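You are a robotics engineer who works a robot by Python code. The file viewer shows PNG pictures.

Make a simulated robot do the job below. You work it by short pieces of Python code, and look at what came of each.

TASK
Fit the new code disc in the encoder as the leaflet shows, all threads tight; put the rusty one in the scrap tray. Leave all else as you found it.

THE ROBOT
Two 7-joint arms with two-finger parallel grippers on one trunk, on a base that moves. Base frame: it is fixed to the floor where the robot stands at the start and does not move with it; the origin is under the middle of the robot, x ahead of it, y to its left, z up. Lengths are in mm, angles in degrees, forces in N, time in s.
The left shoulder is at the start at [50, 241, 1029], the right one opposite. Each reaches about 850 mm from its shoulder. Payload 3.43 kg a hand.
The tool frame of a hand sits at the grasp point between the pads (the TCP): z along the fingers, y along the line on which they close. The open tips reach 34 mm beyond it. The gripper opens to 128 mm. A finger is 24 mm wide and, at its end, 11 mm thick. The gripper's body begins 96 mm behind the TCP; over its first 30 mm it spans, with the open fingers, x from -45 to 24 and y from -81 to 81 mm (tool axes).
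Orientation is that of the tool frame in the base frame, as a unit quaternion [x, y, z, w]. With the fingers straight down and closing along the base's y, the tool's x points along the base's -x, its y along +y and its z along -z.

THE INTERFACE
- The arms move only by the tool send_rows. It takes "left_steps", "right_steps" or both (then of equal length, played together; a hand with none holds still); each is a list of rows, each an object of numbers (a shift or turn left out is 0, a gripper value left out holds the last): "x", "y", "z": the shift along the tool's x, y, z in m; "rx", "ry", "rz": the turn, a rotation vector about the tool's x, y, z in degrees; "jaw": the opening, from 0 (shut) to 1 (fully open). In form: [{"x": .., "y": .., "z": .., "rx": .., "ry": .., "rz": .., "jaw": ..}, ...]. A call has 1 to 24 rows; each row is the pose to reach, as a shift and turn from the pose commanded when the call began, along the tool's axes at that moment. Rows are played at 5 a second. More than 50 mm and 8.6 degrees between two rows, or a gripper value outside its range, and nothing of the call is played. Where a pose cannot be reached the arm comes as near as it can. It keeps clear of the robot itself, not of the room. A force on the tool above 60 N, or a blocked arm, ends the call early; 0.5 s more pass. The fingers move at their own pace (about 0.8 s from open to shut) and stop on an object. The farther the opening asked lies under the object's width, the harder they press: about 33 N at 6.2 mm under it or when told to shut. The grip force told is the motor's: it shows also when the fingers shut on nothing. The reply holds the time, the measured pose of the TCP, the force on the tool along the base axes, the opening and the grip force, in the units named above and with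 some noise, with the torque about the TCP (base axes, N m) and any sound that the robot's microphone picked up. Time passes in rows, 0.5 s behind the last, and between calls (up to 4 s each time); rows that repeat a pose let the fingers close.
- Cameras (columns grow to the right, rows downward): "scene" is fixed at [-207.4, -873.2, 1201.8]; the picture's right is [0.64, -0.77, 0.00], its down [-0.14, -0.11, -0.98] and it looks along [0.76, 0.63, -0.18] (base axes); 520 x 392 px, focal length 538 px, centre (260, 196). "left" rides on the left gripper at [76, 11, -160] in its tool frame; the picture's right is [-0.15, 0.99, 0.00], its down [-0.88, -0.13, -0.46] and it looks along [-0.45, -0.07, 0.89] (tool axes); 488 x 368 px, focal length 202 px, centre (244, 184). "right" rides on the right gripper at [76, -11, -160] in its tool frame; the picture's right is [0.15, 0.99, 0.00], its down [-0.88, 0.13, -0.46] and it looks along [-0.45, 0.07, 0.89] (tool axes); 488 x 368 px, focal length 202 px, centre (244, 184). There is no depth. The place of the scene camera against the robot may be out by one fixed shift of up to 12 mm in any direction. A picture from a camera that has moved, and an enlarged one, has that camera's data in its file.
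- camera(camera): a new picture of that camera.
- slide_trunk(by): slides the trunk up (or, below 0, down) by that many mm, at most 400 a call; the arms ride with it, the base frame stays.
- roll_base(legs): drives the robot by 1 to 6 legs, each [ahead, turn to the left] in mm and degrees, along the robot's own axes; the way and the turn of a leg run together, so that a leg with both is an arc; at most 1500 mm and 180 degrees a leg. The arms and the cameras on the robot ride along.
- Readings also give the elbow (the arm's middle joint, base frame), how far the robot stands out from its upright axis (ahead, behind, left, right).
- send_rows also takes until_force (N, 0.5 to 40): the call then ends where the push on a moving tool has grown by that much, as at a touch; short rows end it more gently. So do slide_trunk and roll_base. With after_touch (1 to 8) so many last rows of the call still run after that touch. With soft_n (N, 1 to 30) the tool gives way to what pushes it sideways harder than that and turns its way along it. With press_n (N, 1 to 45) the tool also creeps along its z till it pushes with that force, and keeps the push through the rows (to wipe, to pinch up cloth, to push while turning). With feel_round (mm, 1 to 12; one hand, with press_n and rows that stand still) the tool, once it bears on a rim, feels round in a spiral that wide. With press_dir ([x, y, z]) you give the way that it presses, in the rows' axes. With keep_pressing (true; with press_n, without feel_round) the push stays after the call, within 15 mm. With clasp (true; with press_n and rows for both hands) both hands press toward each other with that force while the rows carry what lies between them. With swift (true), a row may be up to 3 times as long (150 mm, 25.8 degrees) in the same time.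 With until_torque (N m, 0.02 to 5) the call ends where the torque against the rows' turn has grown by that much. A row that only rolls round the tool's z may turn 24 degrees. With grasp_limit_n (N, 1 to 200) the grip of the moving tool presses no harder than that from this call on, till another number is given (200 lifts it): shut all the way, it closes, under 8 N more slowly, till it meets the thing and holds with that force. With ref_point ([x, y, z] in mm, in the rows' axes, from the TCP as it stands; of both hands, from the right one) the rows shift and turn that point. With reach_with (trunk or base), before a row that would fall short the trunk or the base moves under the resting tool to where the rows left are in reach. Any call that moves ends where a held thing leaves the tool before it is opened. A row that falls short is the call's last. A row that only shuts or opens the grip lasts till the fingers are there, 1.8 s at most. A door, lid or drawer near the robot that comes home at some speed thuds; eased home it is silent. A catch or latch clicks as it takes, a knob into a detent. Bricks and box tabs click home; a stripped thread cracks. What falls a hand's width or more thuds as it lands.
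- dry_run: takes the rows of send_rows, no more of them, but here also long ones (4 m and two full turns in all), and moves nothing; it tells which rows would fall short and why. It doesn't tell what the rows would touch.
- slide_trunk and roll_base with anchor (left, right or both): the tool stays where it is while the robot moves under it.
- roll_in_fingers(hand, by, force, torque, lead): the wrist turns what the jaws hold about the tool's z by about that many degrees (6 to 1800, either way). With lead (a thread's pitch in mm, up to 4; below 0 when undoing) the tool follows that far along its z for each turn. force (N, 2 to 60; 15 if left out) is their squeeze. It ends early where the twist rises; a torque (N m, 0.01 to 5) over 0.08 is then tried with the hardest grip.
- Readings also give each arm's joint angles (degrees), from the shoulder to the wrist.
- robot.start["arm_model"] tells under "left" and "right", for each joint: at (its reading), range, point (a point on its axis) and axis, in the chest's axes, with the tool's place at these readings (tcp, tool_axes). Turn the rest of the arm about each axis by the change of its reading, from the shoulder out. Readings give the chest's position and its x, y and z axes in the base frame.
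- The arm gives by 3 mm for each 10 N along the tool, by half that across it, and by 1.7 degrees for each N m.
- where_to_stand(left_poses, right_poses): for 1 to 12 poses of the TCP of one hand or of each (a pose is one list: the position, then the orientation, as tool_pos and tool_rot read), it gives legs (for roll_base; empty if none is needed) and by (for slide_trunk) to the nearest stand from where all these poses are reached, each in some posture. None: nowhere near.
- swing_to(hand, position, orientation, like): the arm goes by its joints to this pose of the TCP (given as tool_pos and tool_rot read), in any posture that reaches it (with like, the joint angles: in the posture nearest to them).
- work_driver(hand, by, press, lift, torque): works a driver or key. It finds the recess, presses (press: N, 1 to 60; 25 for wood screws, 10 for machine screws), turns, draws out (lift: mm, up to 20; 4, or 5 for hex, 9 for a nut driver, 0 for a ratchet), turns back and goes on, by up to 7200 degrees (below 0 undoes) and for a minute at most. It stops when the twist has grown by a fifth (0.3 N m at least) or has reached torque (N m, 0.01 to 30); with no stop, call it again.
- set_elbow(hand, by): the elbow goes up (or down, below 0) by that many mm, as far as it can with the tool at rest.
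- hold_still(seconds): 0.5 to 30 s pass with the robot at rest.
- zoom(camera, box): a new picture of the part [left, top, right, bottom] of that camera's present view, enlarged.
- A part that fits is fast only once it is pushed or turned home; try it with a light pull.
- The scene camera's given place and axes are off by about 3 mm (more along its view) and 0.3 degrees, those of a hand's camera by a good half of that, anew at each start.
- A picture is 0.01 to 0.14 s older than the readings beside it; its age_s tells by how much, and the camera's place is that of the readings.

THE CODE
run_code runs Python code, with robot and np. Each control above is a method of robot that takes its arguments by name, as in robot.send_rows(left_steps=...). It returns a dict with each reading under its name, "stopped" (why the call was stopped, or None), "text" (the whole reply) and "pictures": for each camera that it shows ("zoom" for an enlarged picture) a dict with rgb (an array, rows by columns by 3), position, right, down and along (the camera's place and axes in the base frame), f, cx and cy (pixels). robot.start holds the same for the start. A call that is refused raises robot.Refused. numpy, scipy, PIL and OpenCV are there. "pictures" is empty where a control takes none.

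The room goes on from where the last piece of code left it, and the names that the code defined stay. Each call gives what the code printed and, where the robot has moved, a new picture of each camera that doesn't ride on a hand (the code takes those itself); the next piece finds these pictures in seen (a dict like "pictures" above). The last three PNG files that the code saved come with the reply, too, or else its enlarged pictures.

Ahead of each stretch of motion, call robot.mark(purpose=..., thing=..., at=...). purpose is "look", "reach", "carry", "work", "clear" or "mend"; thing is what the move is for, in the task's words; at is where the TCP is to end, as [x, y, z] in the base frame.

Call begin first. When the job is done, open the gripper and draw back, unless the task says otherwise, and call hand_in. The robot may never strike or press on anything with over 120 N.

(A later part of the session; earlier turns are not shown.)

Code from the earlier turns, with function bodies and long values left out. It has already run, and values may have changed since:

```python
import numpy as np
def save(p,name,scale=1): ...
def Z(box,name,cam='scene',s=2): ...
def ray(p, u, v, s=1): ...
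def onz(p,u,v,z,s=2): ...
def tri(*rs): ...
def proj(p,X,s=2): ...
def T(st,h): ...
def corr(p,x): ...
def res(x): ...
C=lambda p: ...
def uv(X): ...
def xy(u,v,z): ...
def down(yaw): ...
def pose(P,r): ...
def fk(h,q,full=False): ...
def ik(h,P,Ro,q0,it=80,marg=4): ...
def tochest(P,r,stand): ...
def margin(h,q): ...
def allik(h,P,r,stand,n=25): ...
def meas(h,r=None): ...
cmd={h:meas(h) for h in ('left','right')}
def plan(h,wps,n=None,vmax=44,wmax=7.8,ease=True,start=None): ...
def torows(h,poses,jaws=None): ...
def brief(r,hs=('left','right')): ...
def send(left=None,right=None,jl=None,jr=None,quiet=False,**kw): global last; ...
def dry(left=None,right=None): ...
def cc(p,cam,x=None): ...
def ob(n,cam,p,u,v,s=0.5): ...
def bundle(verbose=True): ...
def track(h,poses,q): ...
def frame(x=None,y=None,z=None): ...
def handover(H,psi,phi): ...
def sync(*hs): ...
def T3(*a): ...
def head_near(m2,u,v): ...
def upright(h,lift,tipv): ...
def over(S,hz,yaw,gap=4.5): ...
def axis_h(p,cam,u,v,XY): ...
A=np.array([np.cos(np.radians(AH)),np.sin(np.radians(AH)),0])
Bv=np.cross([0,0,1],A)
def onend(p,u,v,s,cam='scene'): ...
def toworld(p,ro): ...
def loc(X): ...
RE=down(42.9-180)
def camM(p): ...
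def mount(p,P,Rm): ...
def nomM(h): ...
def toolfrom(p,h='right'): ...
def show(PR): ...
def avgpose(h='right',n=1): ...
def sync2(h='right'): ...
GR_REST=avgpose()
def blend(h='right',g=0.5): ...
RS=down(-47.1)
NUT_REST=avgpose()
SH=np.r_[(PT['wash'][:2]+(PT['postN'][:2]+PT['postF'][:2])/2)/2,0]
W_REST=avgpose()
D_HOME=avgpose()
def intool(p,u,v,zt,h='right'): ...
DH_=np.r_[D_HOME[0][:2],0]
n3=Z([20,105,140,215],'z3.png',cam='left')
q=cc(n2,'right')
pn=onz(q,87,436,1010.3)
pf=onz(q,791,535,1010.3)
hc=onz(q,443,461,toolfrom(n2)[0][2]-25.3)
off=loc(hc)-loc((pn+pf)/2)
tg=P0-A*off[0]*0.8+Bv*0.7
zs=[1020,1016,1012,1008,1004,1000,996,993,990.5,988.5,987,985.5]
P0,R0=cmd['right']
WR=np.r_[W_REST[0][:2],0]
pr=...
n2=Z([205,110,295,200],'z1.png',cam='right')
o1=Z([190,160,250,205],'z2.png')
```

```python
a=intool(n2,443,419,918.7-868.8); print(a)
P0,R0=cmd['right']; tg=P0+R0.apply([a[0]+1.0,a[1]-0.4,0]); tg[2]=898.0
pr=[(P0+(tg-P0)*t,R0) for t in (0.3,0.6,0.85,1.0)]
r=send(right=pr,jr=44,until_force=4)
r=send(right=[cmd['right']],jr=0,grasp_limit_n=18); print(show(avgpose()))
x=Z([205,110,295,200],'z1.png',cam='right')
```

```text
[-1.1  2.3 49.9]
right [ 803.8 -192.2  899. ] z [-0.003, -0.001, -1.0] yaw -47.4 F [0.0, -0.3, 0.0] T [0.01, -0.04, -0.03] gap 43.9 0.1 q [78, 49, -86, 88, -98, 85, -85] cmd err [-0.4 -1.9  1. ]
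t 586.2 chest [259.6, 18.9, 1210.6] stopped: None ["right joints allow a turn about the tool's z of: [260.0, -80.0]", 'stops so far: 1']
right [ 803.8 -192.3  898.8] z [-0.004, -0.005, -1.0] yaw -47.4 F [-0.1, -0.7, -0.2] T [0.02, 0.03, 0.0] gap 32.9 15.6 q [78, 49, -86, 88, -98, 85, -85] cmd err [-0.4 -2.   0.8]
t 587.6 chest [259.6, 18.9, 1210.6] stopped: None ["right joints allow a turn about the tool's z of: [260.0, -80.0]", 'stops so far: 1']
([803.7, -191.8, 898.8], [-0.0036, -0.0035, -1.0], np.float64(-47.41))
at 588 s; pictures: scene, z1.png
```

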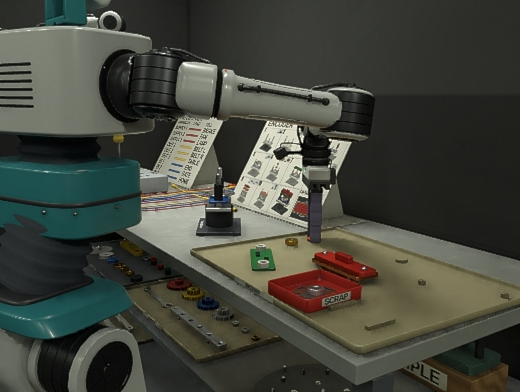

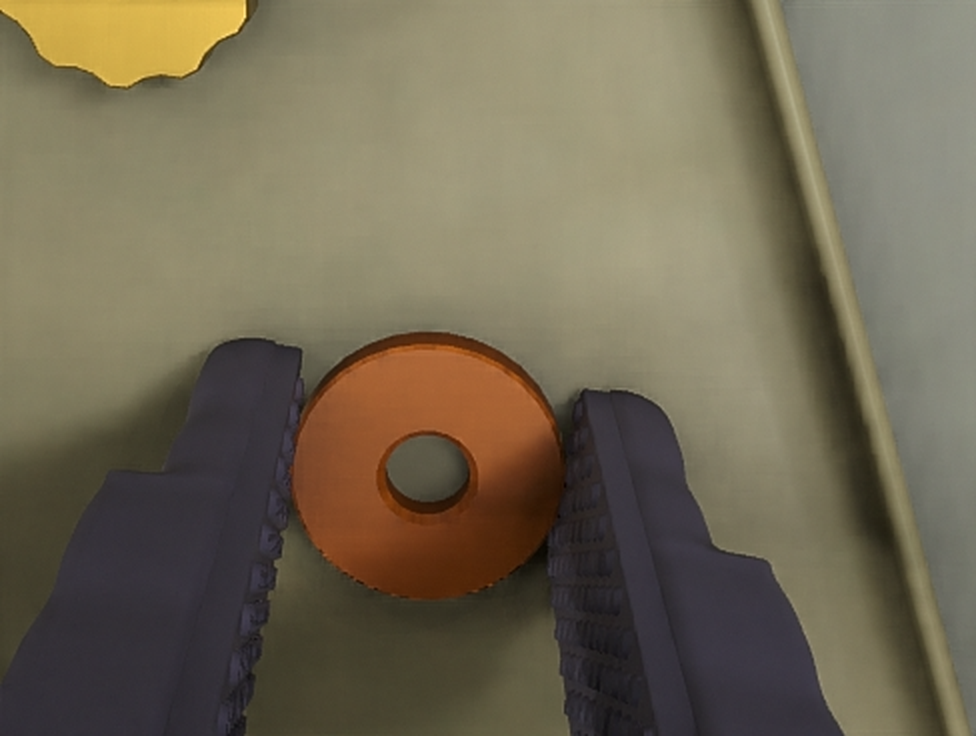

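```python
WH=np.array([749.4,66.0,0])
robot.mark(purpose='carry',thing='orange washer',at=[749.4,66.0,999.5])
blend('right',0.5); P0,R0=cmd['right']
pr=plan('right',[(P0+[0,2,45],R0),(np.array([772,-50,1052.]),RS),(WH+[1,-2,1058],RS),(WH+[0,0,1044],RS),(WH+[0,0,1019.5],RS)],vmax=42)
r=send(right=pr); print(show(avgpose()))
o1=Z([190,160,250,205],'z2.png'); n2=Z([165,100,335,210],'z1.png',cam='right'); n3=Z([20,105,140,215],'z3.png',cam='left')
```

```text
right [ 749.4   66.4 1021.3] z [0.0, 0.0, -1.0] yaw -47.0 F [-0.2, 0.3, -0.3] T [0.03, 0.0, 0.01] gap 32.9 16.3 q [91, 13, -83, 80, -90, 97, -58] cmd err [0.  0.4 1.8]
t 590.4 chest [259.5, 19.0, 1210.5] stopped: None ["right joints allow a turn about the tool's z of: [230.0, -110.0]", 'stops so far: 1']
([748.5, 66.5, 1020.8], [0.0008, 0.0008, -1.0], np.float64(-47.0))
at 590 s; pictures: scene, z2.png, z1.png, z3.png
```

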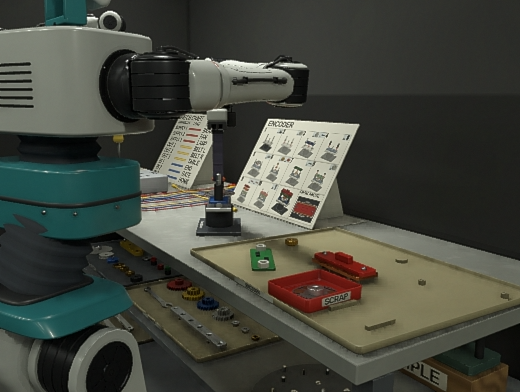

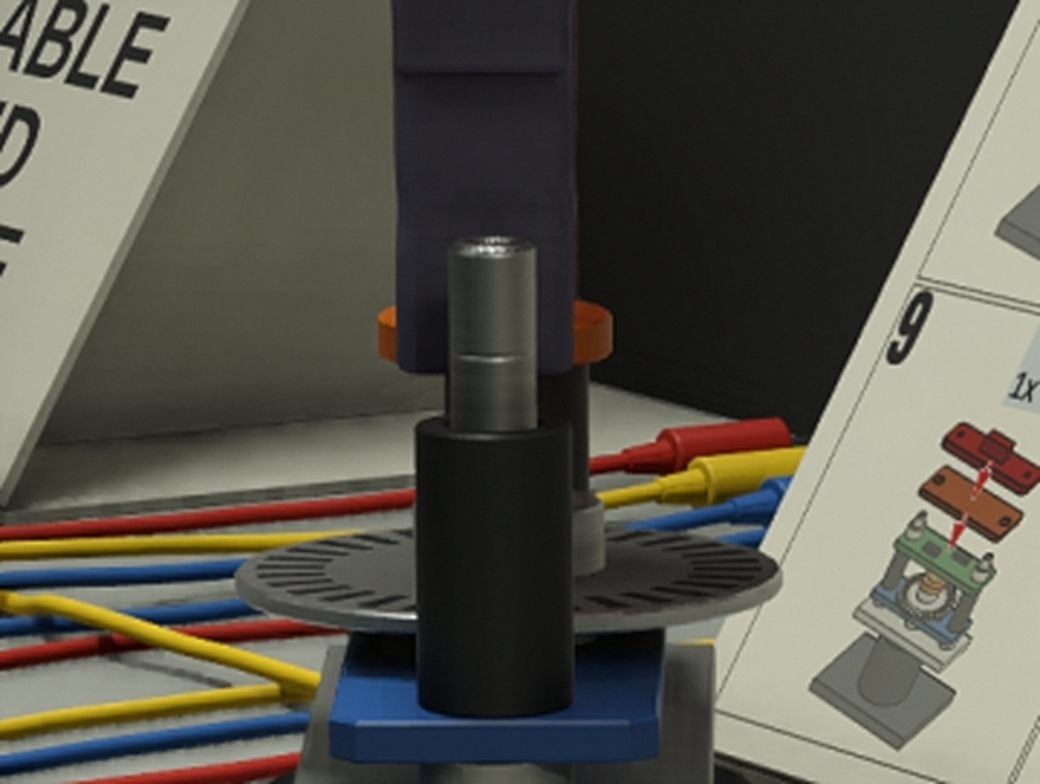

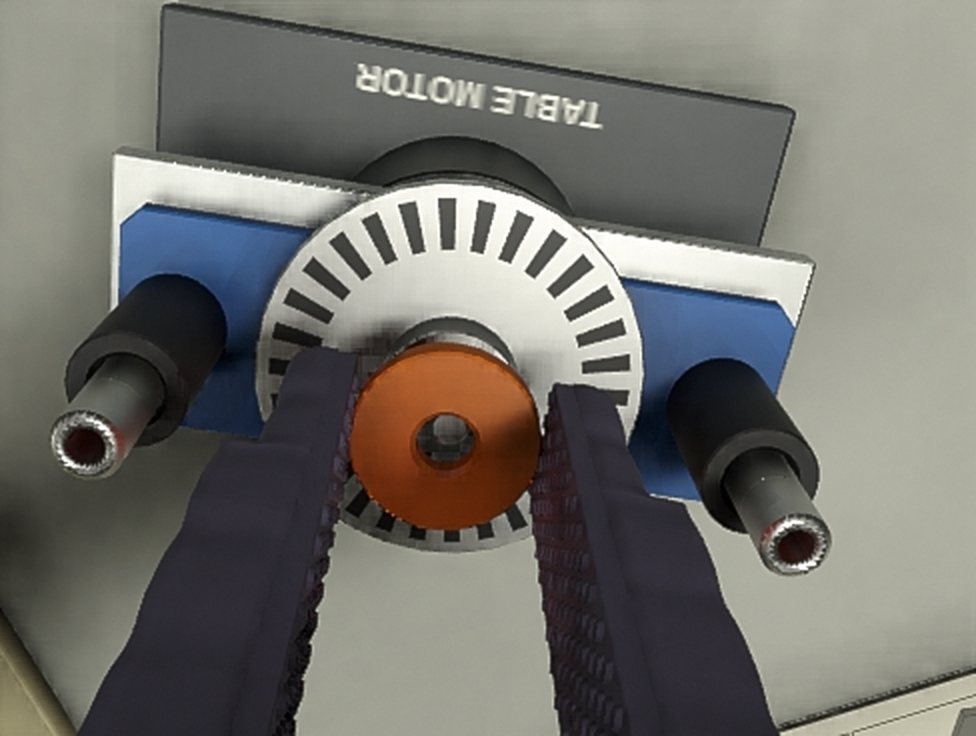

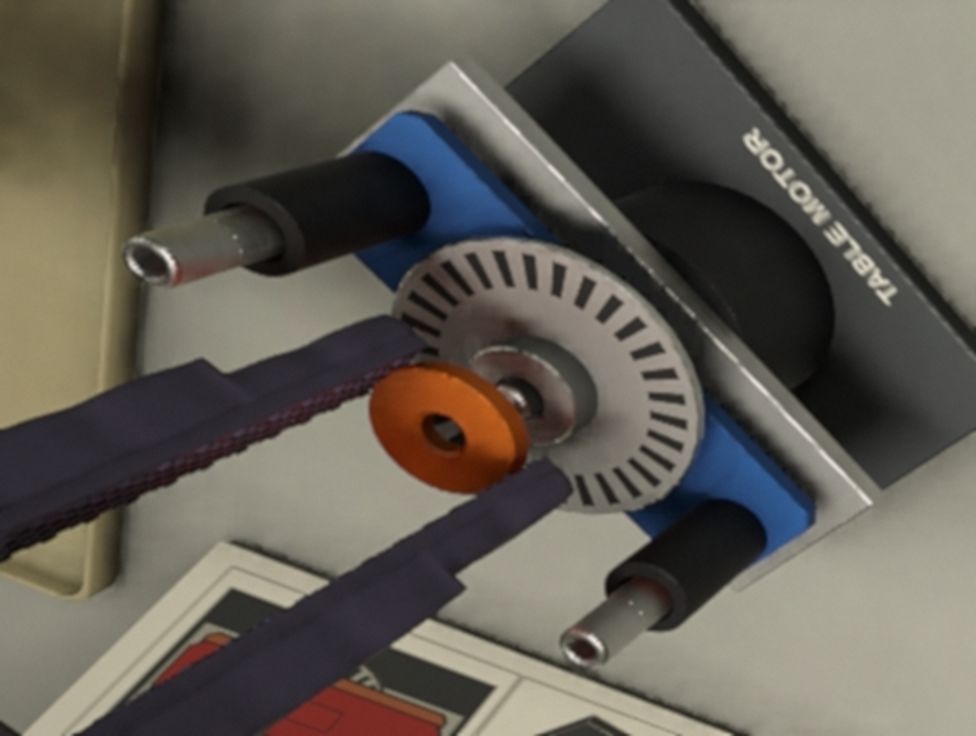

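```python
q=cc(n2,'right'); pn=onz(q,86,443,1010.3); pf=onz(q,794,544,1010.3); hc=onz(q,446,443,toolfrom(n2)[0][2]-30)
off=loc(hc)-loc((pn+pf)/2); print(off, np.linalg.norm(pn-pf))
P0,R0=cmd['right']; tg=P0-A*off[0]*0.8-Bv*1.2
zs=[1017,1014,1011,1008,1005,1002,999.5,997.5,996,994.5]
r=send(right=[(np.r_[tg[:2],z],R0) for z in zs],until_force=4); print(show(avgpose()))
o1=Z([190,160,250,205],'z2.png'); n2=Z([205,110,295,200],'z1.png',cam='right')
```

```text
[ -0.5   0.5 -20.2] 114.88303644580196
right [750.1  64.5 999.8] z [0.0, 0.0, -1.0] yaw -47.0 F [0.2, 0.1, 1.3] T [0.0, -0.02, -0.03] gap 32.9 15.6 q [90, 13, -84, 80, -91, 95, -58] cmd err [0. 0. 0.]
t 592.9 chest [259.5, 18.9, 1210.4] stopped: stopped in row 10 (right hand): the force on the tool changed by as much as was asked; the commanded pose now lies on the row's line, as far along as the tool got ["right joints allow a turn about the tool's z of: [230.0, -110.0]", 'stops so far: 1', "stopped in row 10 (right hand): the force on the tool changed by as much as was asked; the commanded pose now lies on the row's line, as far along as the tool got"]
([749.8, 65.1, 999.4], [-0.0003, 0.0002, -1.0], np.float64(-46.98))
at 593 s; pictures: scene, z2.png, z1.png
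```

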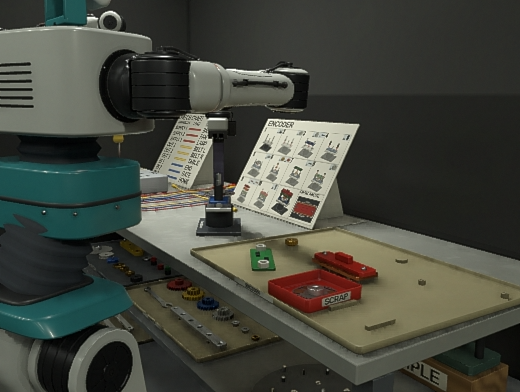

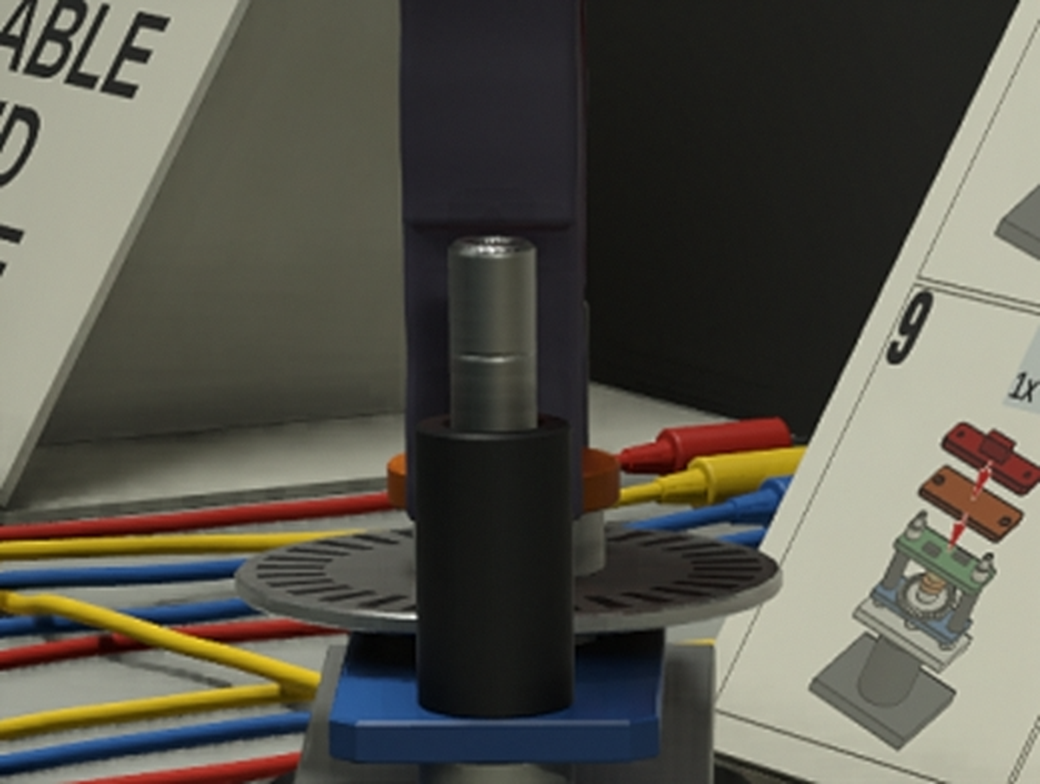

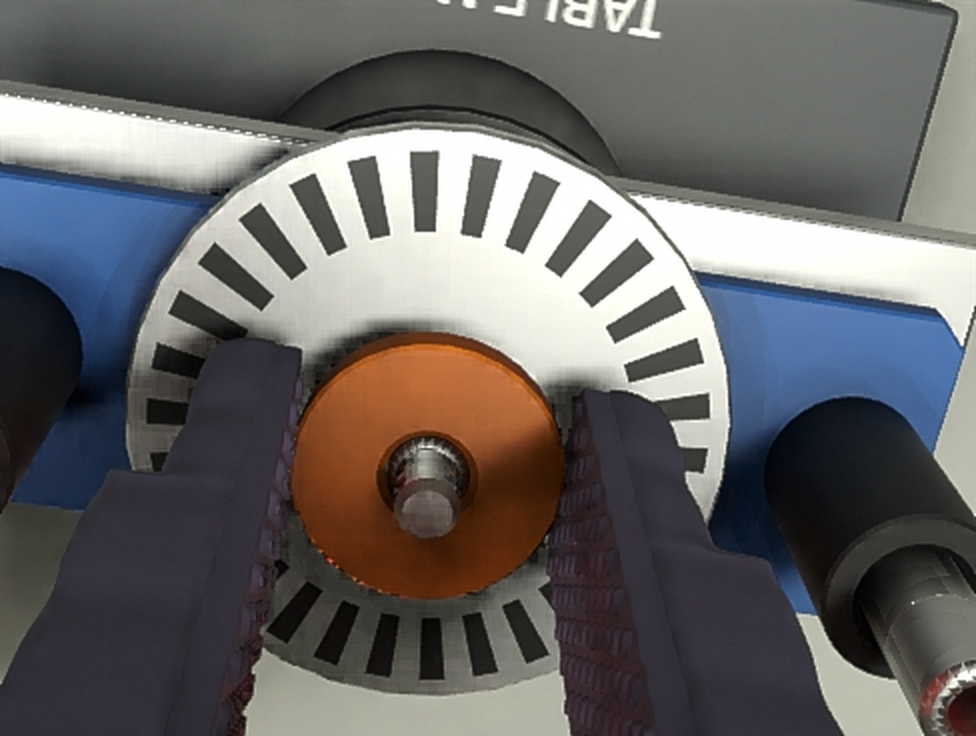

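```python
P0,R0=cmd['right']
robot.mark(purpose='clear',thing='orange washer',at=[float(a) for a in P0+[0,0,58]])
r=send(right=[(P0,R0)],jr=44,quiet=True)
NR=np.r_[NUT_REST[0][:2],0]
robot.mark(purpose='reach',thing='thumb nut',at=[float(a) for a in NUT_REST[0]])
pr=plan('right',[(P0+[0,0,38],R0),(P0+[0,-16,58],RS),(np.array([742,-80,1035.]),RS),(NR+[0,4,955],RS),(NR+[0,0,924],RS)],vmax=44)
r=send(right=pr,jr=list(np.linspace(44,42,len(pr)))); print(show(avgpose()))
n2=Z([205,110,295,200],'z1.png',cam='right')
```

```text
right [ 736.  -175.4  921.9] z [0.003, 0.001, -1.0] yaw -47.2 F [-0.3, 0.2, -0.1] T [0.03, 0.01, 0.04] gap 43.0 0.1 q [78, 55, -84, 107, -98, 88, -73] cmd err [-0.3  1.1 -2.1]
t 596.2 chest [259.7, 18.9, 1210.5] stopped: None ["right joints allow a turn about the tool's z of: [240.0, -100.0]", 'stops so far: 1']
([735.9, -175.2, 922.2], [0.0026, 0.0015, -1.0], np.float64(-47.21))
at 596 s; pictures: scene, z1.png
```

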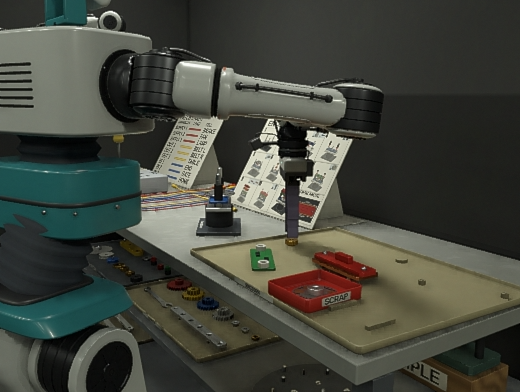

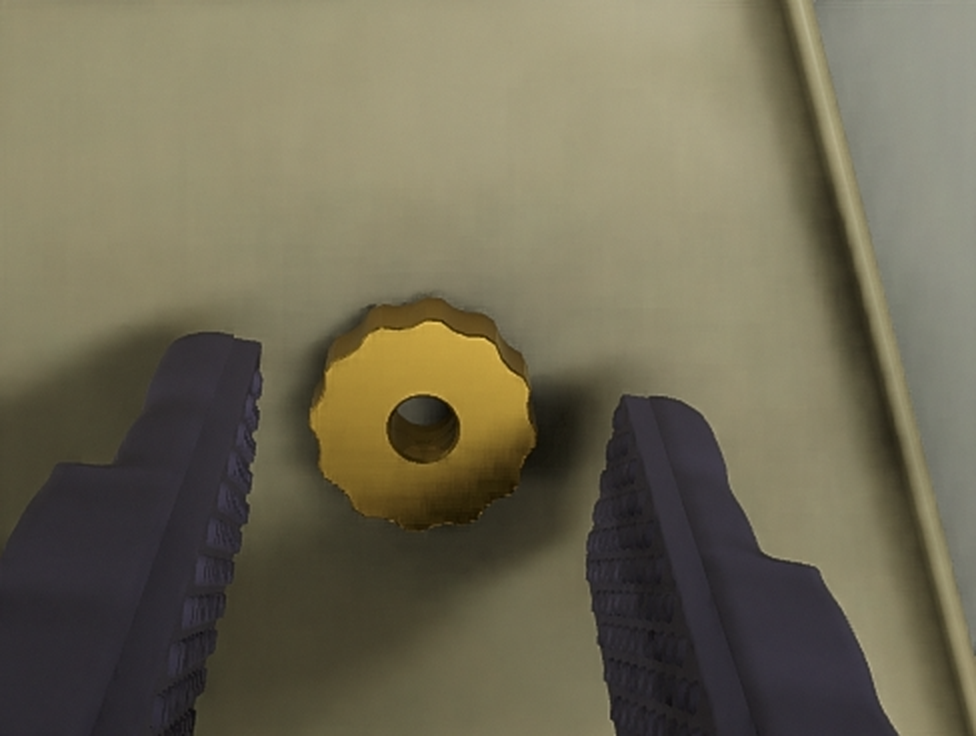

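```python
a=intool(n2,423,429,922.1-878); print(a)
P0,R0=cmd['right']; Pm=avgpose()[0]; tg=P0+R0.apply([a[0],a[1]-0.4,0]); tg[2]=P0[2]+(902.0-Pm[2])
pr=[(P0+(tg-P0)*t,R0) for t in (0.35,0.75,1.0)]
r=send(right=pr+[pr[-1]],jr=[41,40,40,0],grasp_limit_n=20); print(show(avgpose()))
x=Z([205,110,295,200],'z1.png',cam='right')
```

```text
[-0.8 -0.4 44.1]
right [ 736.4 -177.4  902.5] z [0.0, 0.0, -1.0] yaw -47.2 F [-1.1, 0.1, -0.5] T [0.01, 0.01, -0.01] gap 28.8 18.1 q [76, 55, -85, 106, -100, 86, -73] cmd err [ 0.2  0.2 -1.3]
t 598.0 chest [259.6, 18.9, 1210.5] stopped: None ["right joints allow a turn about the tool's z of: [250.0, -100.0]", 'stops so far: 1']
([736.1, -177.1, 902.8], [0.0013, 0.0003, -1.0], np.float64(-47.19))
at 598 s; pictures: scene, z1.png
```

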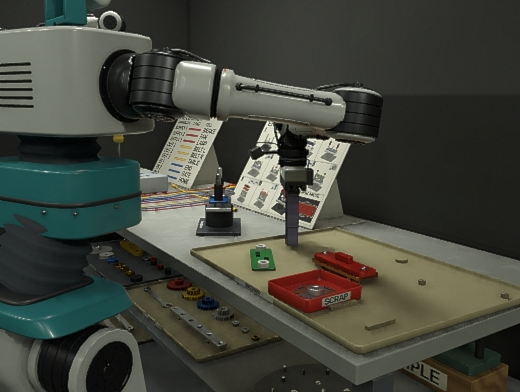

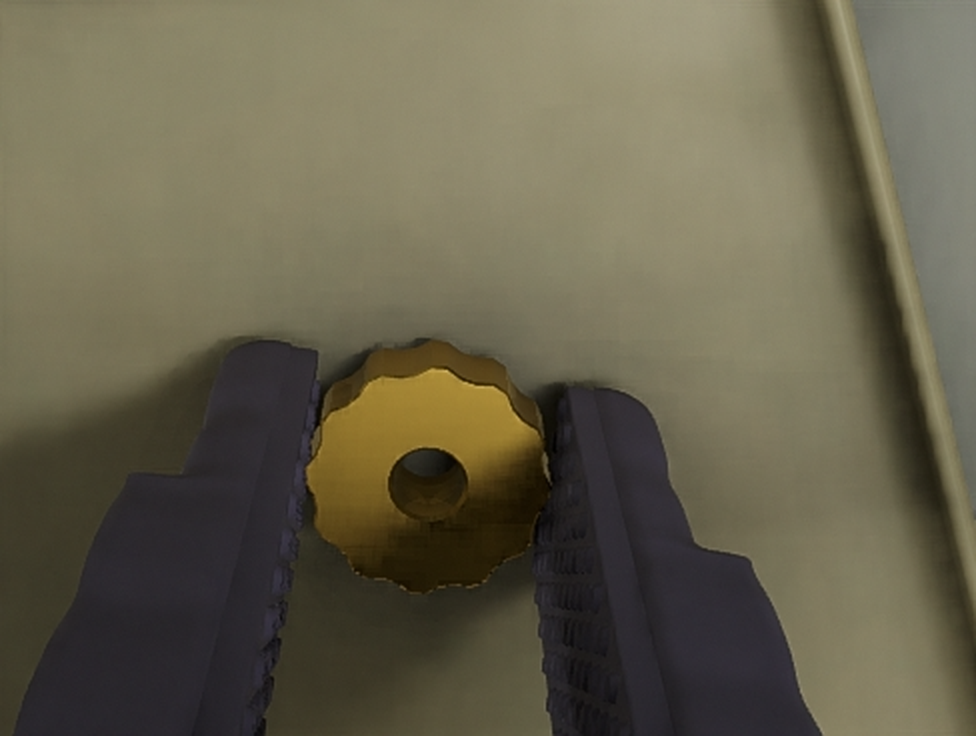

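```python
a=intool(x,428,484,24.6); print(a)
ST=np.array([750.5,64.8,0]); NH=ST-RS.apply([a[0],0,0]); NH[2]=0
robot.mark(purpose='carry',thing='thumb nut',at=[float(b) for b in NH+[0,0,1014]])
blend('right',0.5); P0,R0=cmd['right']
pr=plan('right',[(P0+[0,2,45],R0),(np.array([746,-50,1056.]),RS),(NH+[0,-2,1062],RS),(NH+[0,0,1048],RS),(NH+[0,0,1023],RS)],vmax=42)
r=send(right=pr); print(show(avgpose()))
o1=Z([190,160,250,205],'z2.png'); n2=Z([165,100,335,210],'z1.png',cam='right'); n3=Z([20,105,140,215],'z3.png',cam='left')
```

```text
[-0.2  0.3 24.6]
right [ 749.5   65.2 1024.2] z [0.001, 0.002, -1.0] yaw -47.2 F [0.3, 0.3, 0.2] T [-0.02, -0.02, 0.02] gap 28.8 18.5 q [92, 13, -83, 80, -89, 97, -58] cmd err [-0.9  0.2  1.2]
t 600.8 chest [259.8, 19.6, 1205.8] stopped: None ["right joints allow a turn about the tool's z of: [230.0, -110.0]", 'stops so far: 1']
([749.4, 65.3, 1023.8], [0.001, 0.0014, -1.0], np.float64(-47.21))
at 601 s; pictures: scene, z2.png, z1.png, z3.png
```

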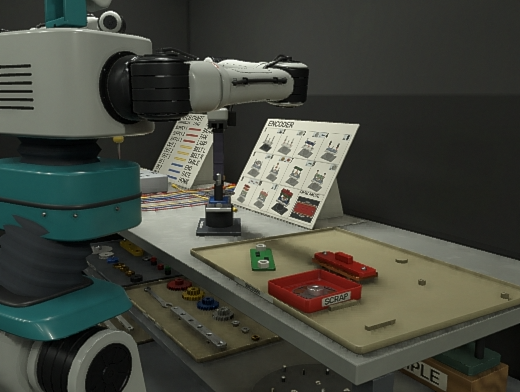

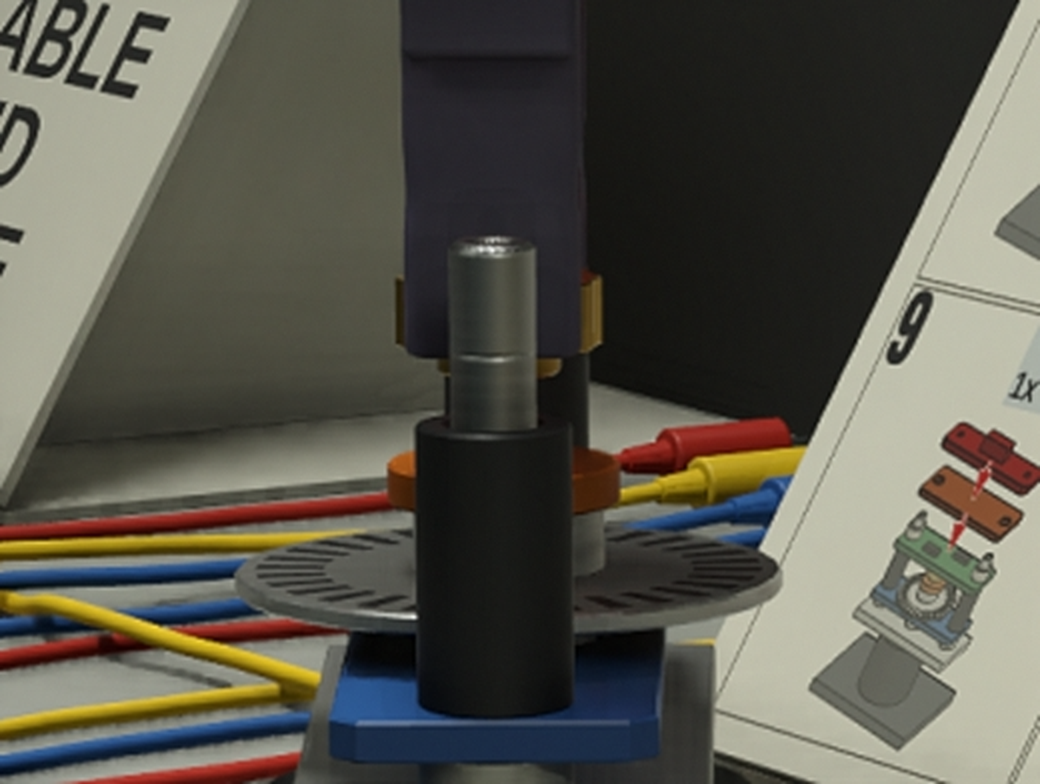

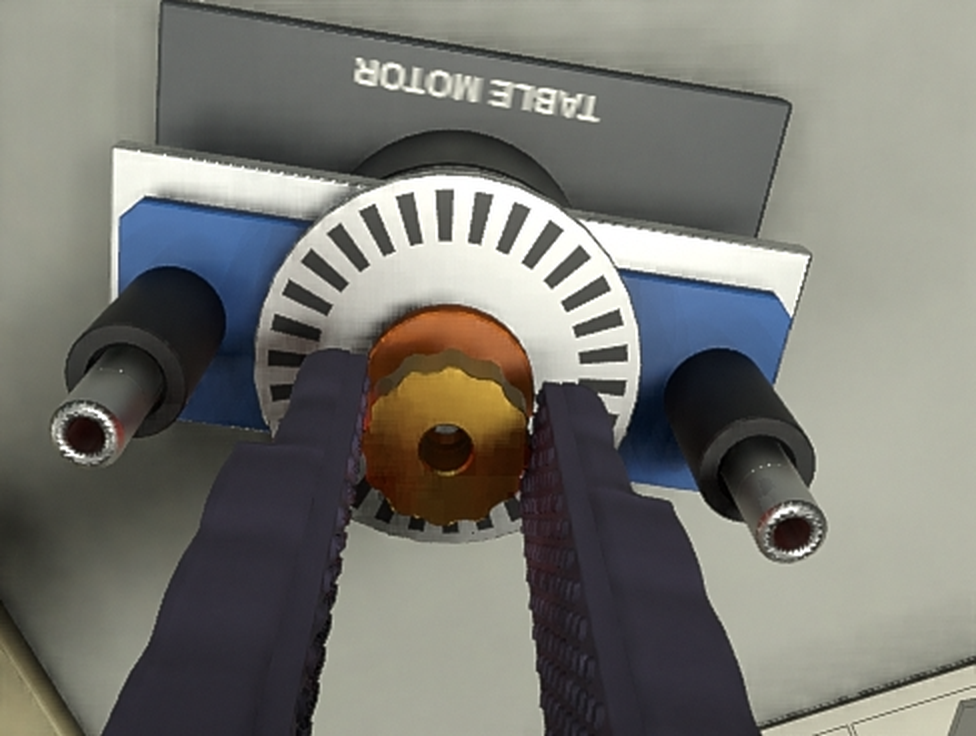

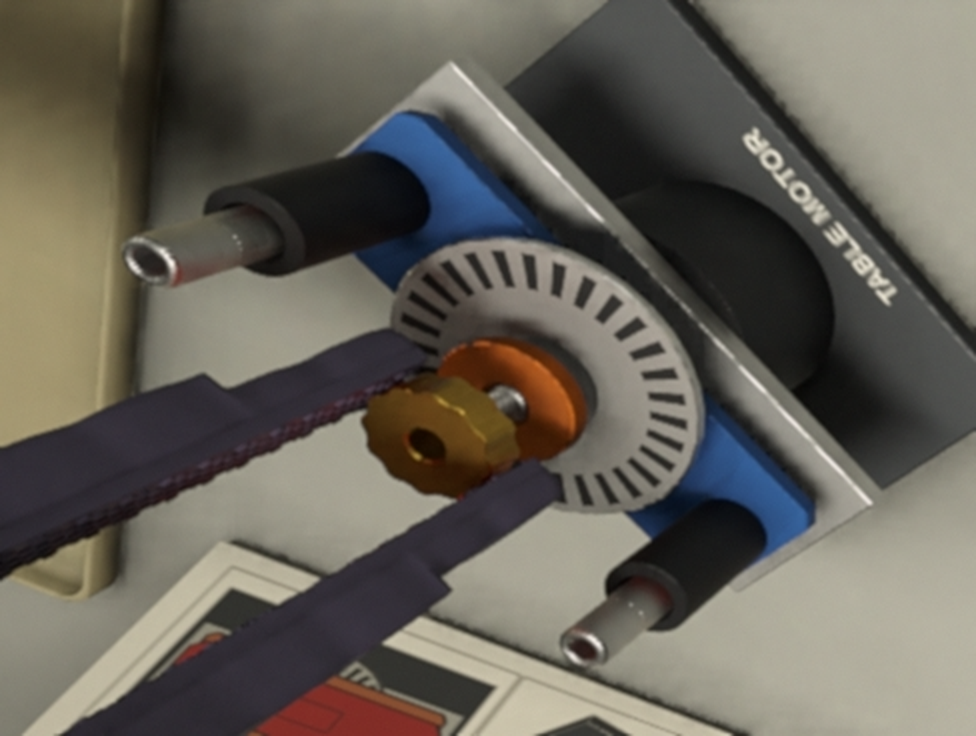

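```python
q=cc(n2,'right'); pn=onz(q,85,432,1010.3); pf=onz(q,790,530,1010.3); hc=onz(q,445,449,toolfrom(n2)[0][2]-26)
off=loc(hc)-loc((pn+pf)/2); print(off, np.linalg.norm(pn-pf))
P0,R0=cmd['right']; tg=P0-A*off[0]*0.7-Bv*0.7
zs=[1021,1019,1017,1015.5,1014,1012.5,1011,1009.5,1008]
r=send(right=[(np.r_[tg[:2],z],R0) for z in zs],until_force=4); print(show(avgpose()))
o1=Z([190,160,250,205],'z2.png'); n2=Z([205,110,295,200],'z1.png',cam='right')
```

```text
[ -0.1   0.2 -13.2] 115.70849623425082
right [ 750.    66.2 1014.7] z [-0.002, 0.001, -1.0] yaw -47.0 F [0.3, 0.2, 0.4] T [-0.01, 0.0, -0.02] gap 28.8 18.1 q [91, 13, -84, 80, -90, 97, -58] cmd err [0. 0. 0.]
t 602.8 chest [259.7, 19.5, 1205.7] stopped: stopped in row 7 (right hand): the force on the tool changed by as much as was asked; the commanded pose now lies on the row's line, as far along as the tool got ["right joints allow a turn about the tool's z of: [230.0, -110.0]", 'stops so far: 1', "stopped in row 7 (right hand): the force on the tool changed by as much as was asked; the commanded pose now lies on the row's line, as far along as the tool got"]
([750.0, 66.0, 1014.8], [-0.0002, 0.0008, -1.0], np.float64(-47.08))
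at 603 s; pictures: scene, z2.png, z1.png
```

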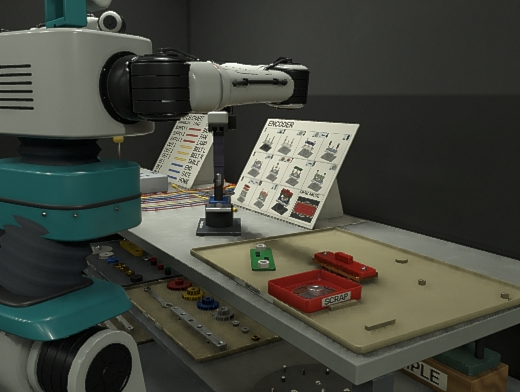

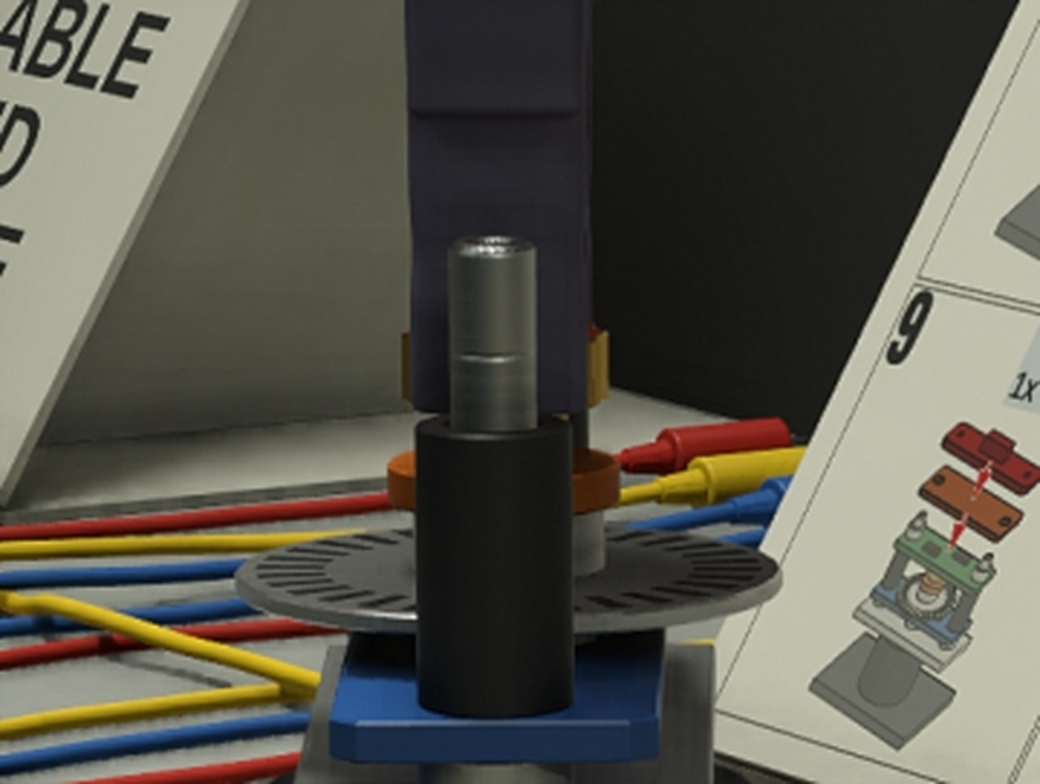

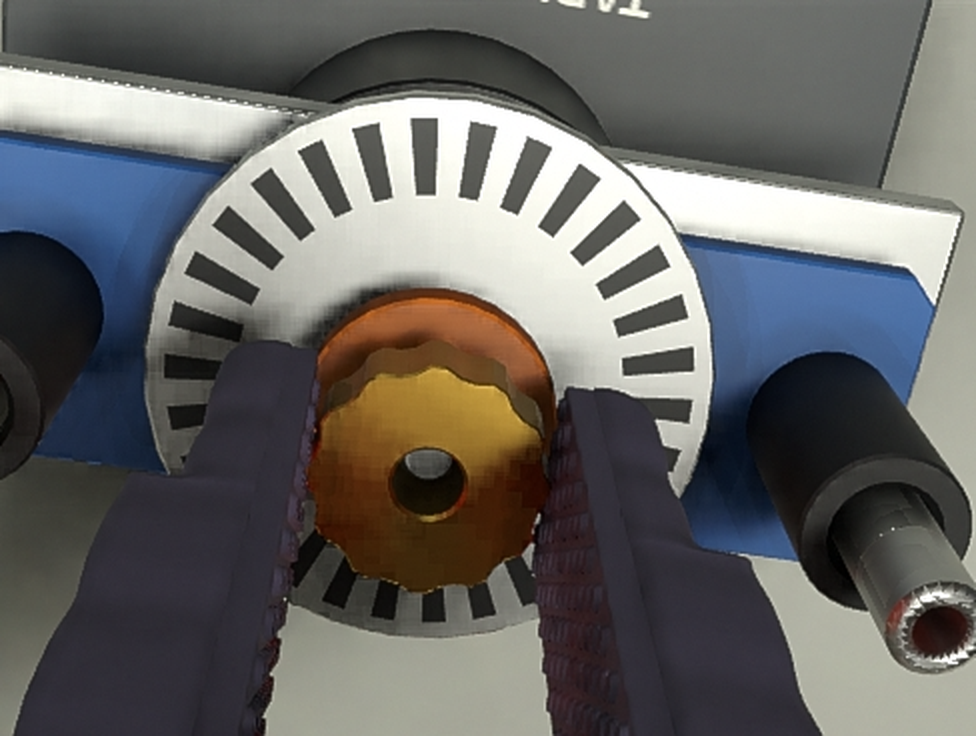

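```python
robot.mark(purpose='work',thing='thumb nut',at=[750.3,65,1009.5])
r=robot.roll_in_fingers(hand='right',by=1800,force=25,torque=0.6,lead=1.25); last=r; brief(r,['right'])
o1=Z([190,160,250,205],'z2.png'); n3=Z([20,105,140,215],'z3.png',cam='left')
```

```text
right [ 751.5   64.4 1012.2] z [-0.009, -0.011, -1.0] yaw 102.9 F [-0.9, 0.5, 0.6] T [0.0, 0.02, -0.02] gap 44.7 0.0 q [91, 13, -84, 79, -90, 97, 152] cmd err [ 1.5 -1.8 -2.5]
t 662.0 chest [259.8, 19.5, 1205.8] stopped: None ['stops so far: 1', 'fingers rolled: 1110.0', 'strokes: 7']
at 662 s; pictures: scene, z2.png, z3.png
```

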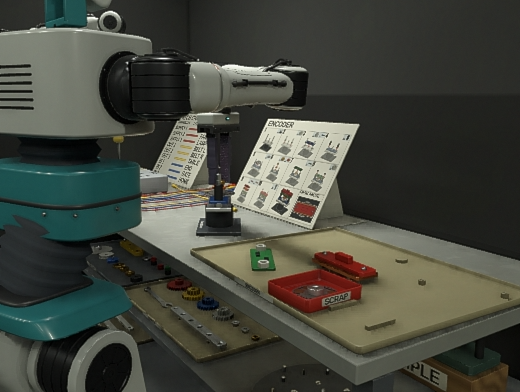

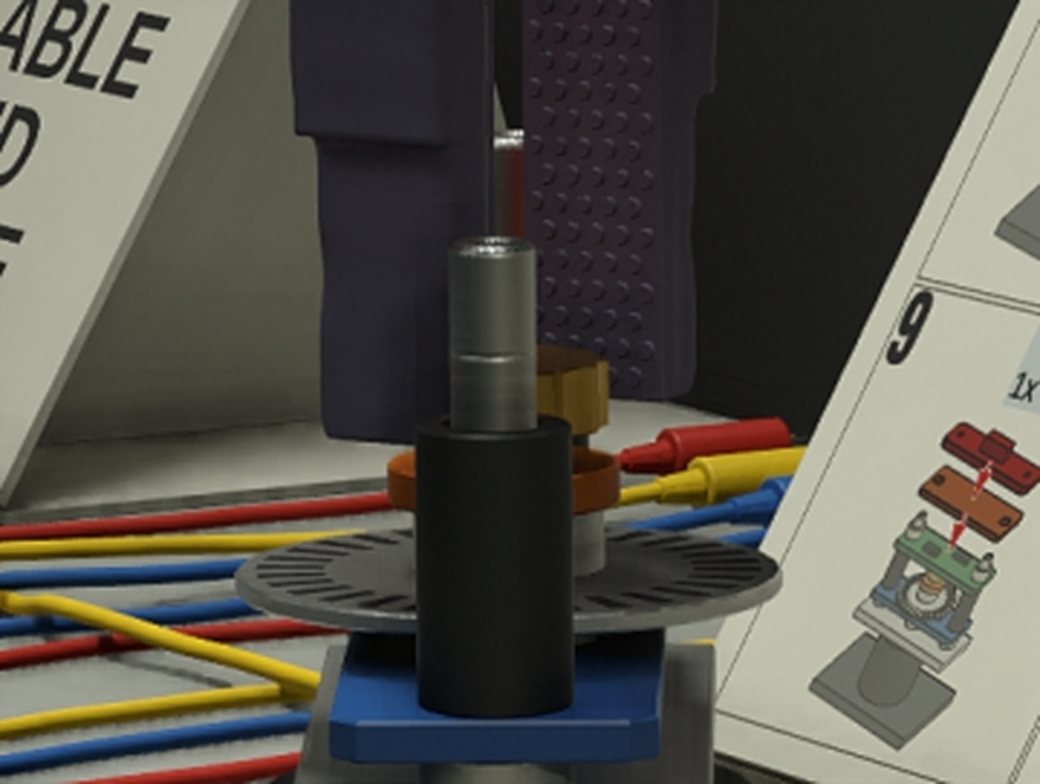

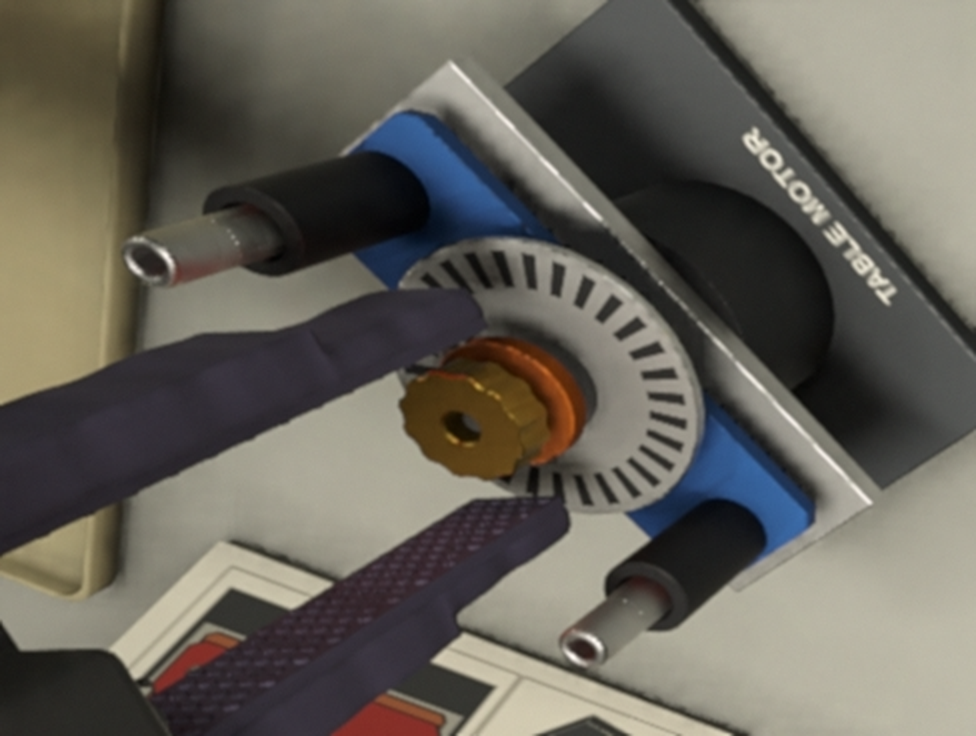

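```python
r=robot.roll_in_fingers(hand='right',by=900,force=25,torque=0.6,lead=1.25); last=r; brief(r,['right'])
o1=Z([190,160,250,205],'z2.png'); n3=Z([20,105,140,215],'z3.png',cam='left')
```

```text
right [ 753.1   65.2 1008.5] z [-0.009, -0.005, -1.0] yaw -124.5 F [0.2, 0.5, -0.1] T [0.0, -0.01, 0.02] gap 45.3 0.1 q [91, 12, -84, 79, -90, 97, 19] cmd err [ 3.1 -1.  -6.2]
t 717.5 chest [259.8, 19.5, 1205.8] stopped: it turns too hard, or the strokes slip, at about 0.56 N m ['stops so far: 1', 'fingers rolled: 569.0', 'strokes: 6', 'stopped: it turns too hard, or the strokes slip, at about 0.56 N m']
at 717 s; pictures: scene, z2.png, z3.png
```

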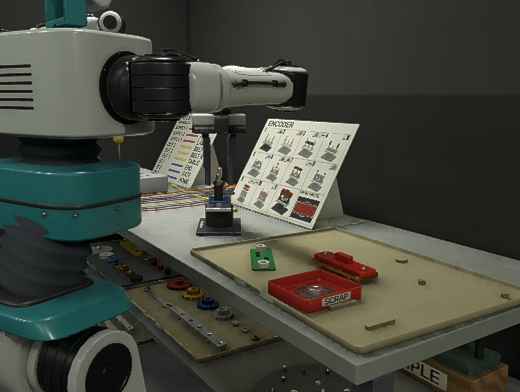

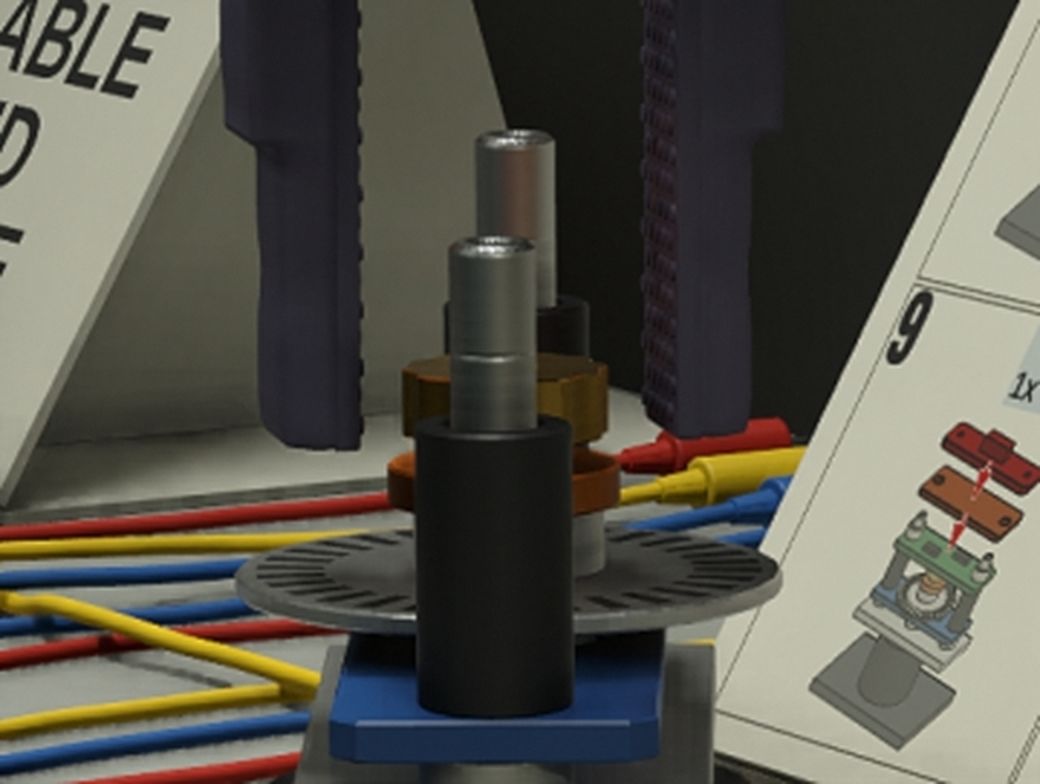

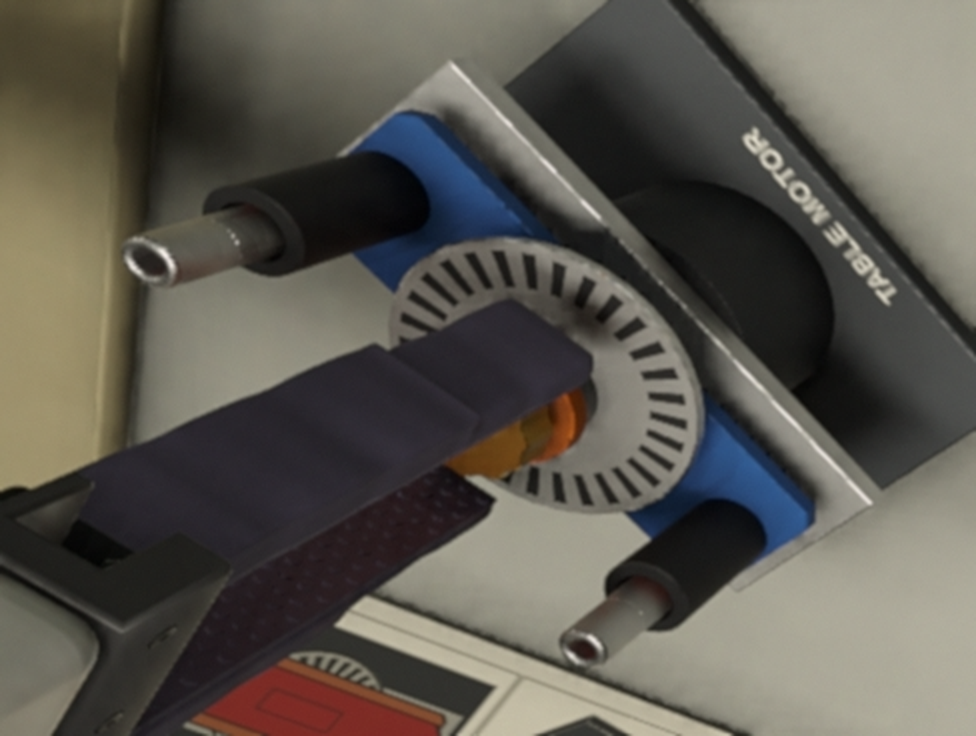

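```python
sync2(); P0,R0=cmd['right']
GRr=np.r_[GR_REST[0][:2],0]
robot.mark(purpose='reach',thing='green board with spacers',at=[float(a) for a in GR_REST[0]])
pr=plan('right',[(P0+[0,0,34],R0),(P0+[-8,-16,54],down(-127)),(np.array([680,-70,1030.]),RE),(GRr+[4,6,960],RE),(GRr+[0,0,925],RE)],vmax=44)
r=send(right=pr,jr=list(np.linspace(46,58,len(pr)))); print(show(avgpose()))
n2=Z([180,50,310,230],'z1.png',cam='right'); n4=Z([235,85,285,125],'z2.png',cam='right'); n5=Z([215,180,255,215],'z3.png',cam='right')
```

```text
right [ 603.6 -200.9  925.4] z [-0.001, -0.003, -1.0] yaw -136.7 F [0.2, 0.7, -0.2] T [0.02, 0.0, -0.02] gap 58.2 0.0 q [75, 72, -84, 136, -100, 88, 30] cmd err [-0.2 -1.2  0.4]
t 720.8 chest [259.8, 19.5, 1205.8] stopped: None ["right joints allow a turn about the tool's z of: [140.0, -200.0]", 'stops so far: 1']
([602.9, -200.7, 925.6], [-0.0001, -0.0018, -1.0], np.float64(-136.63))
at 721 s; pictures: scene, z1.png, z2.png, z3.png
```

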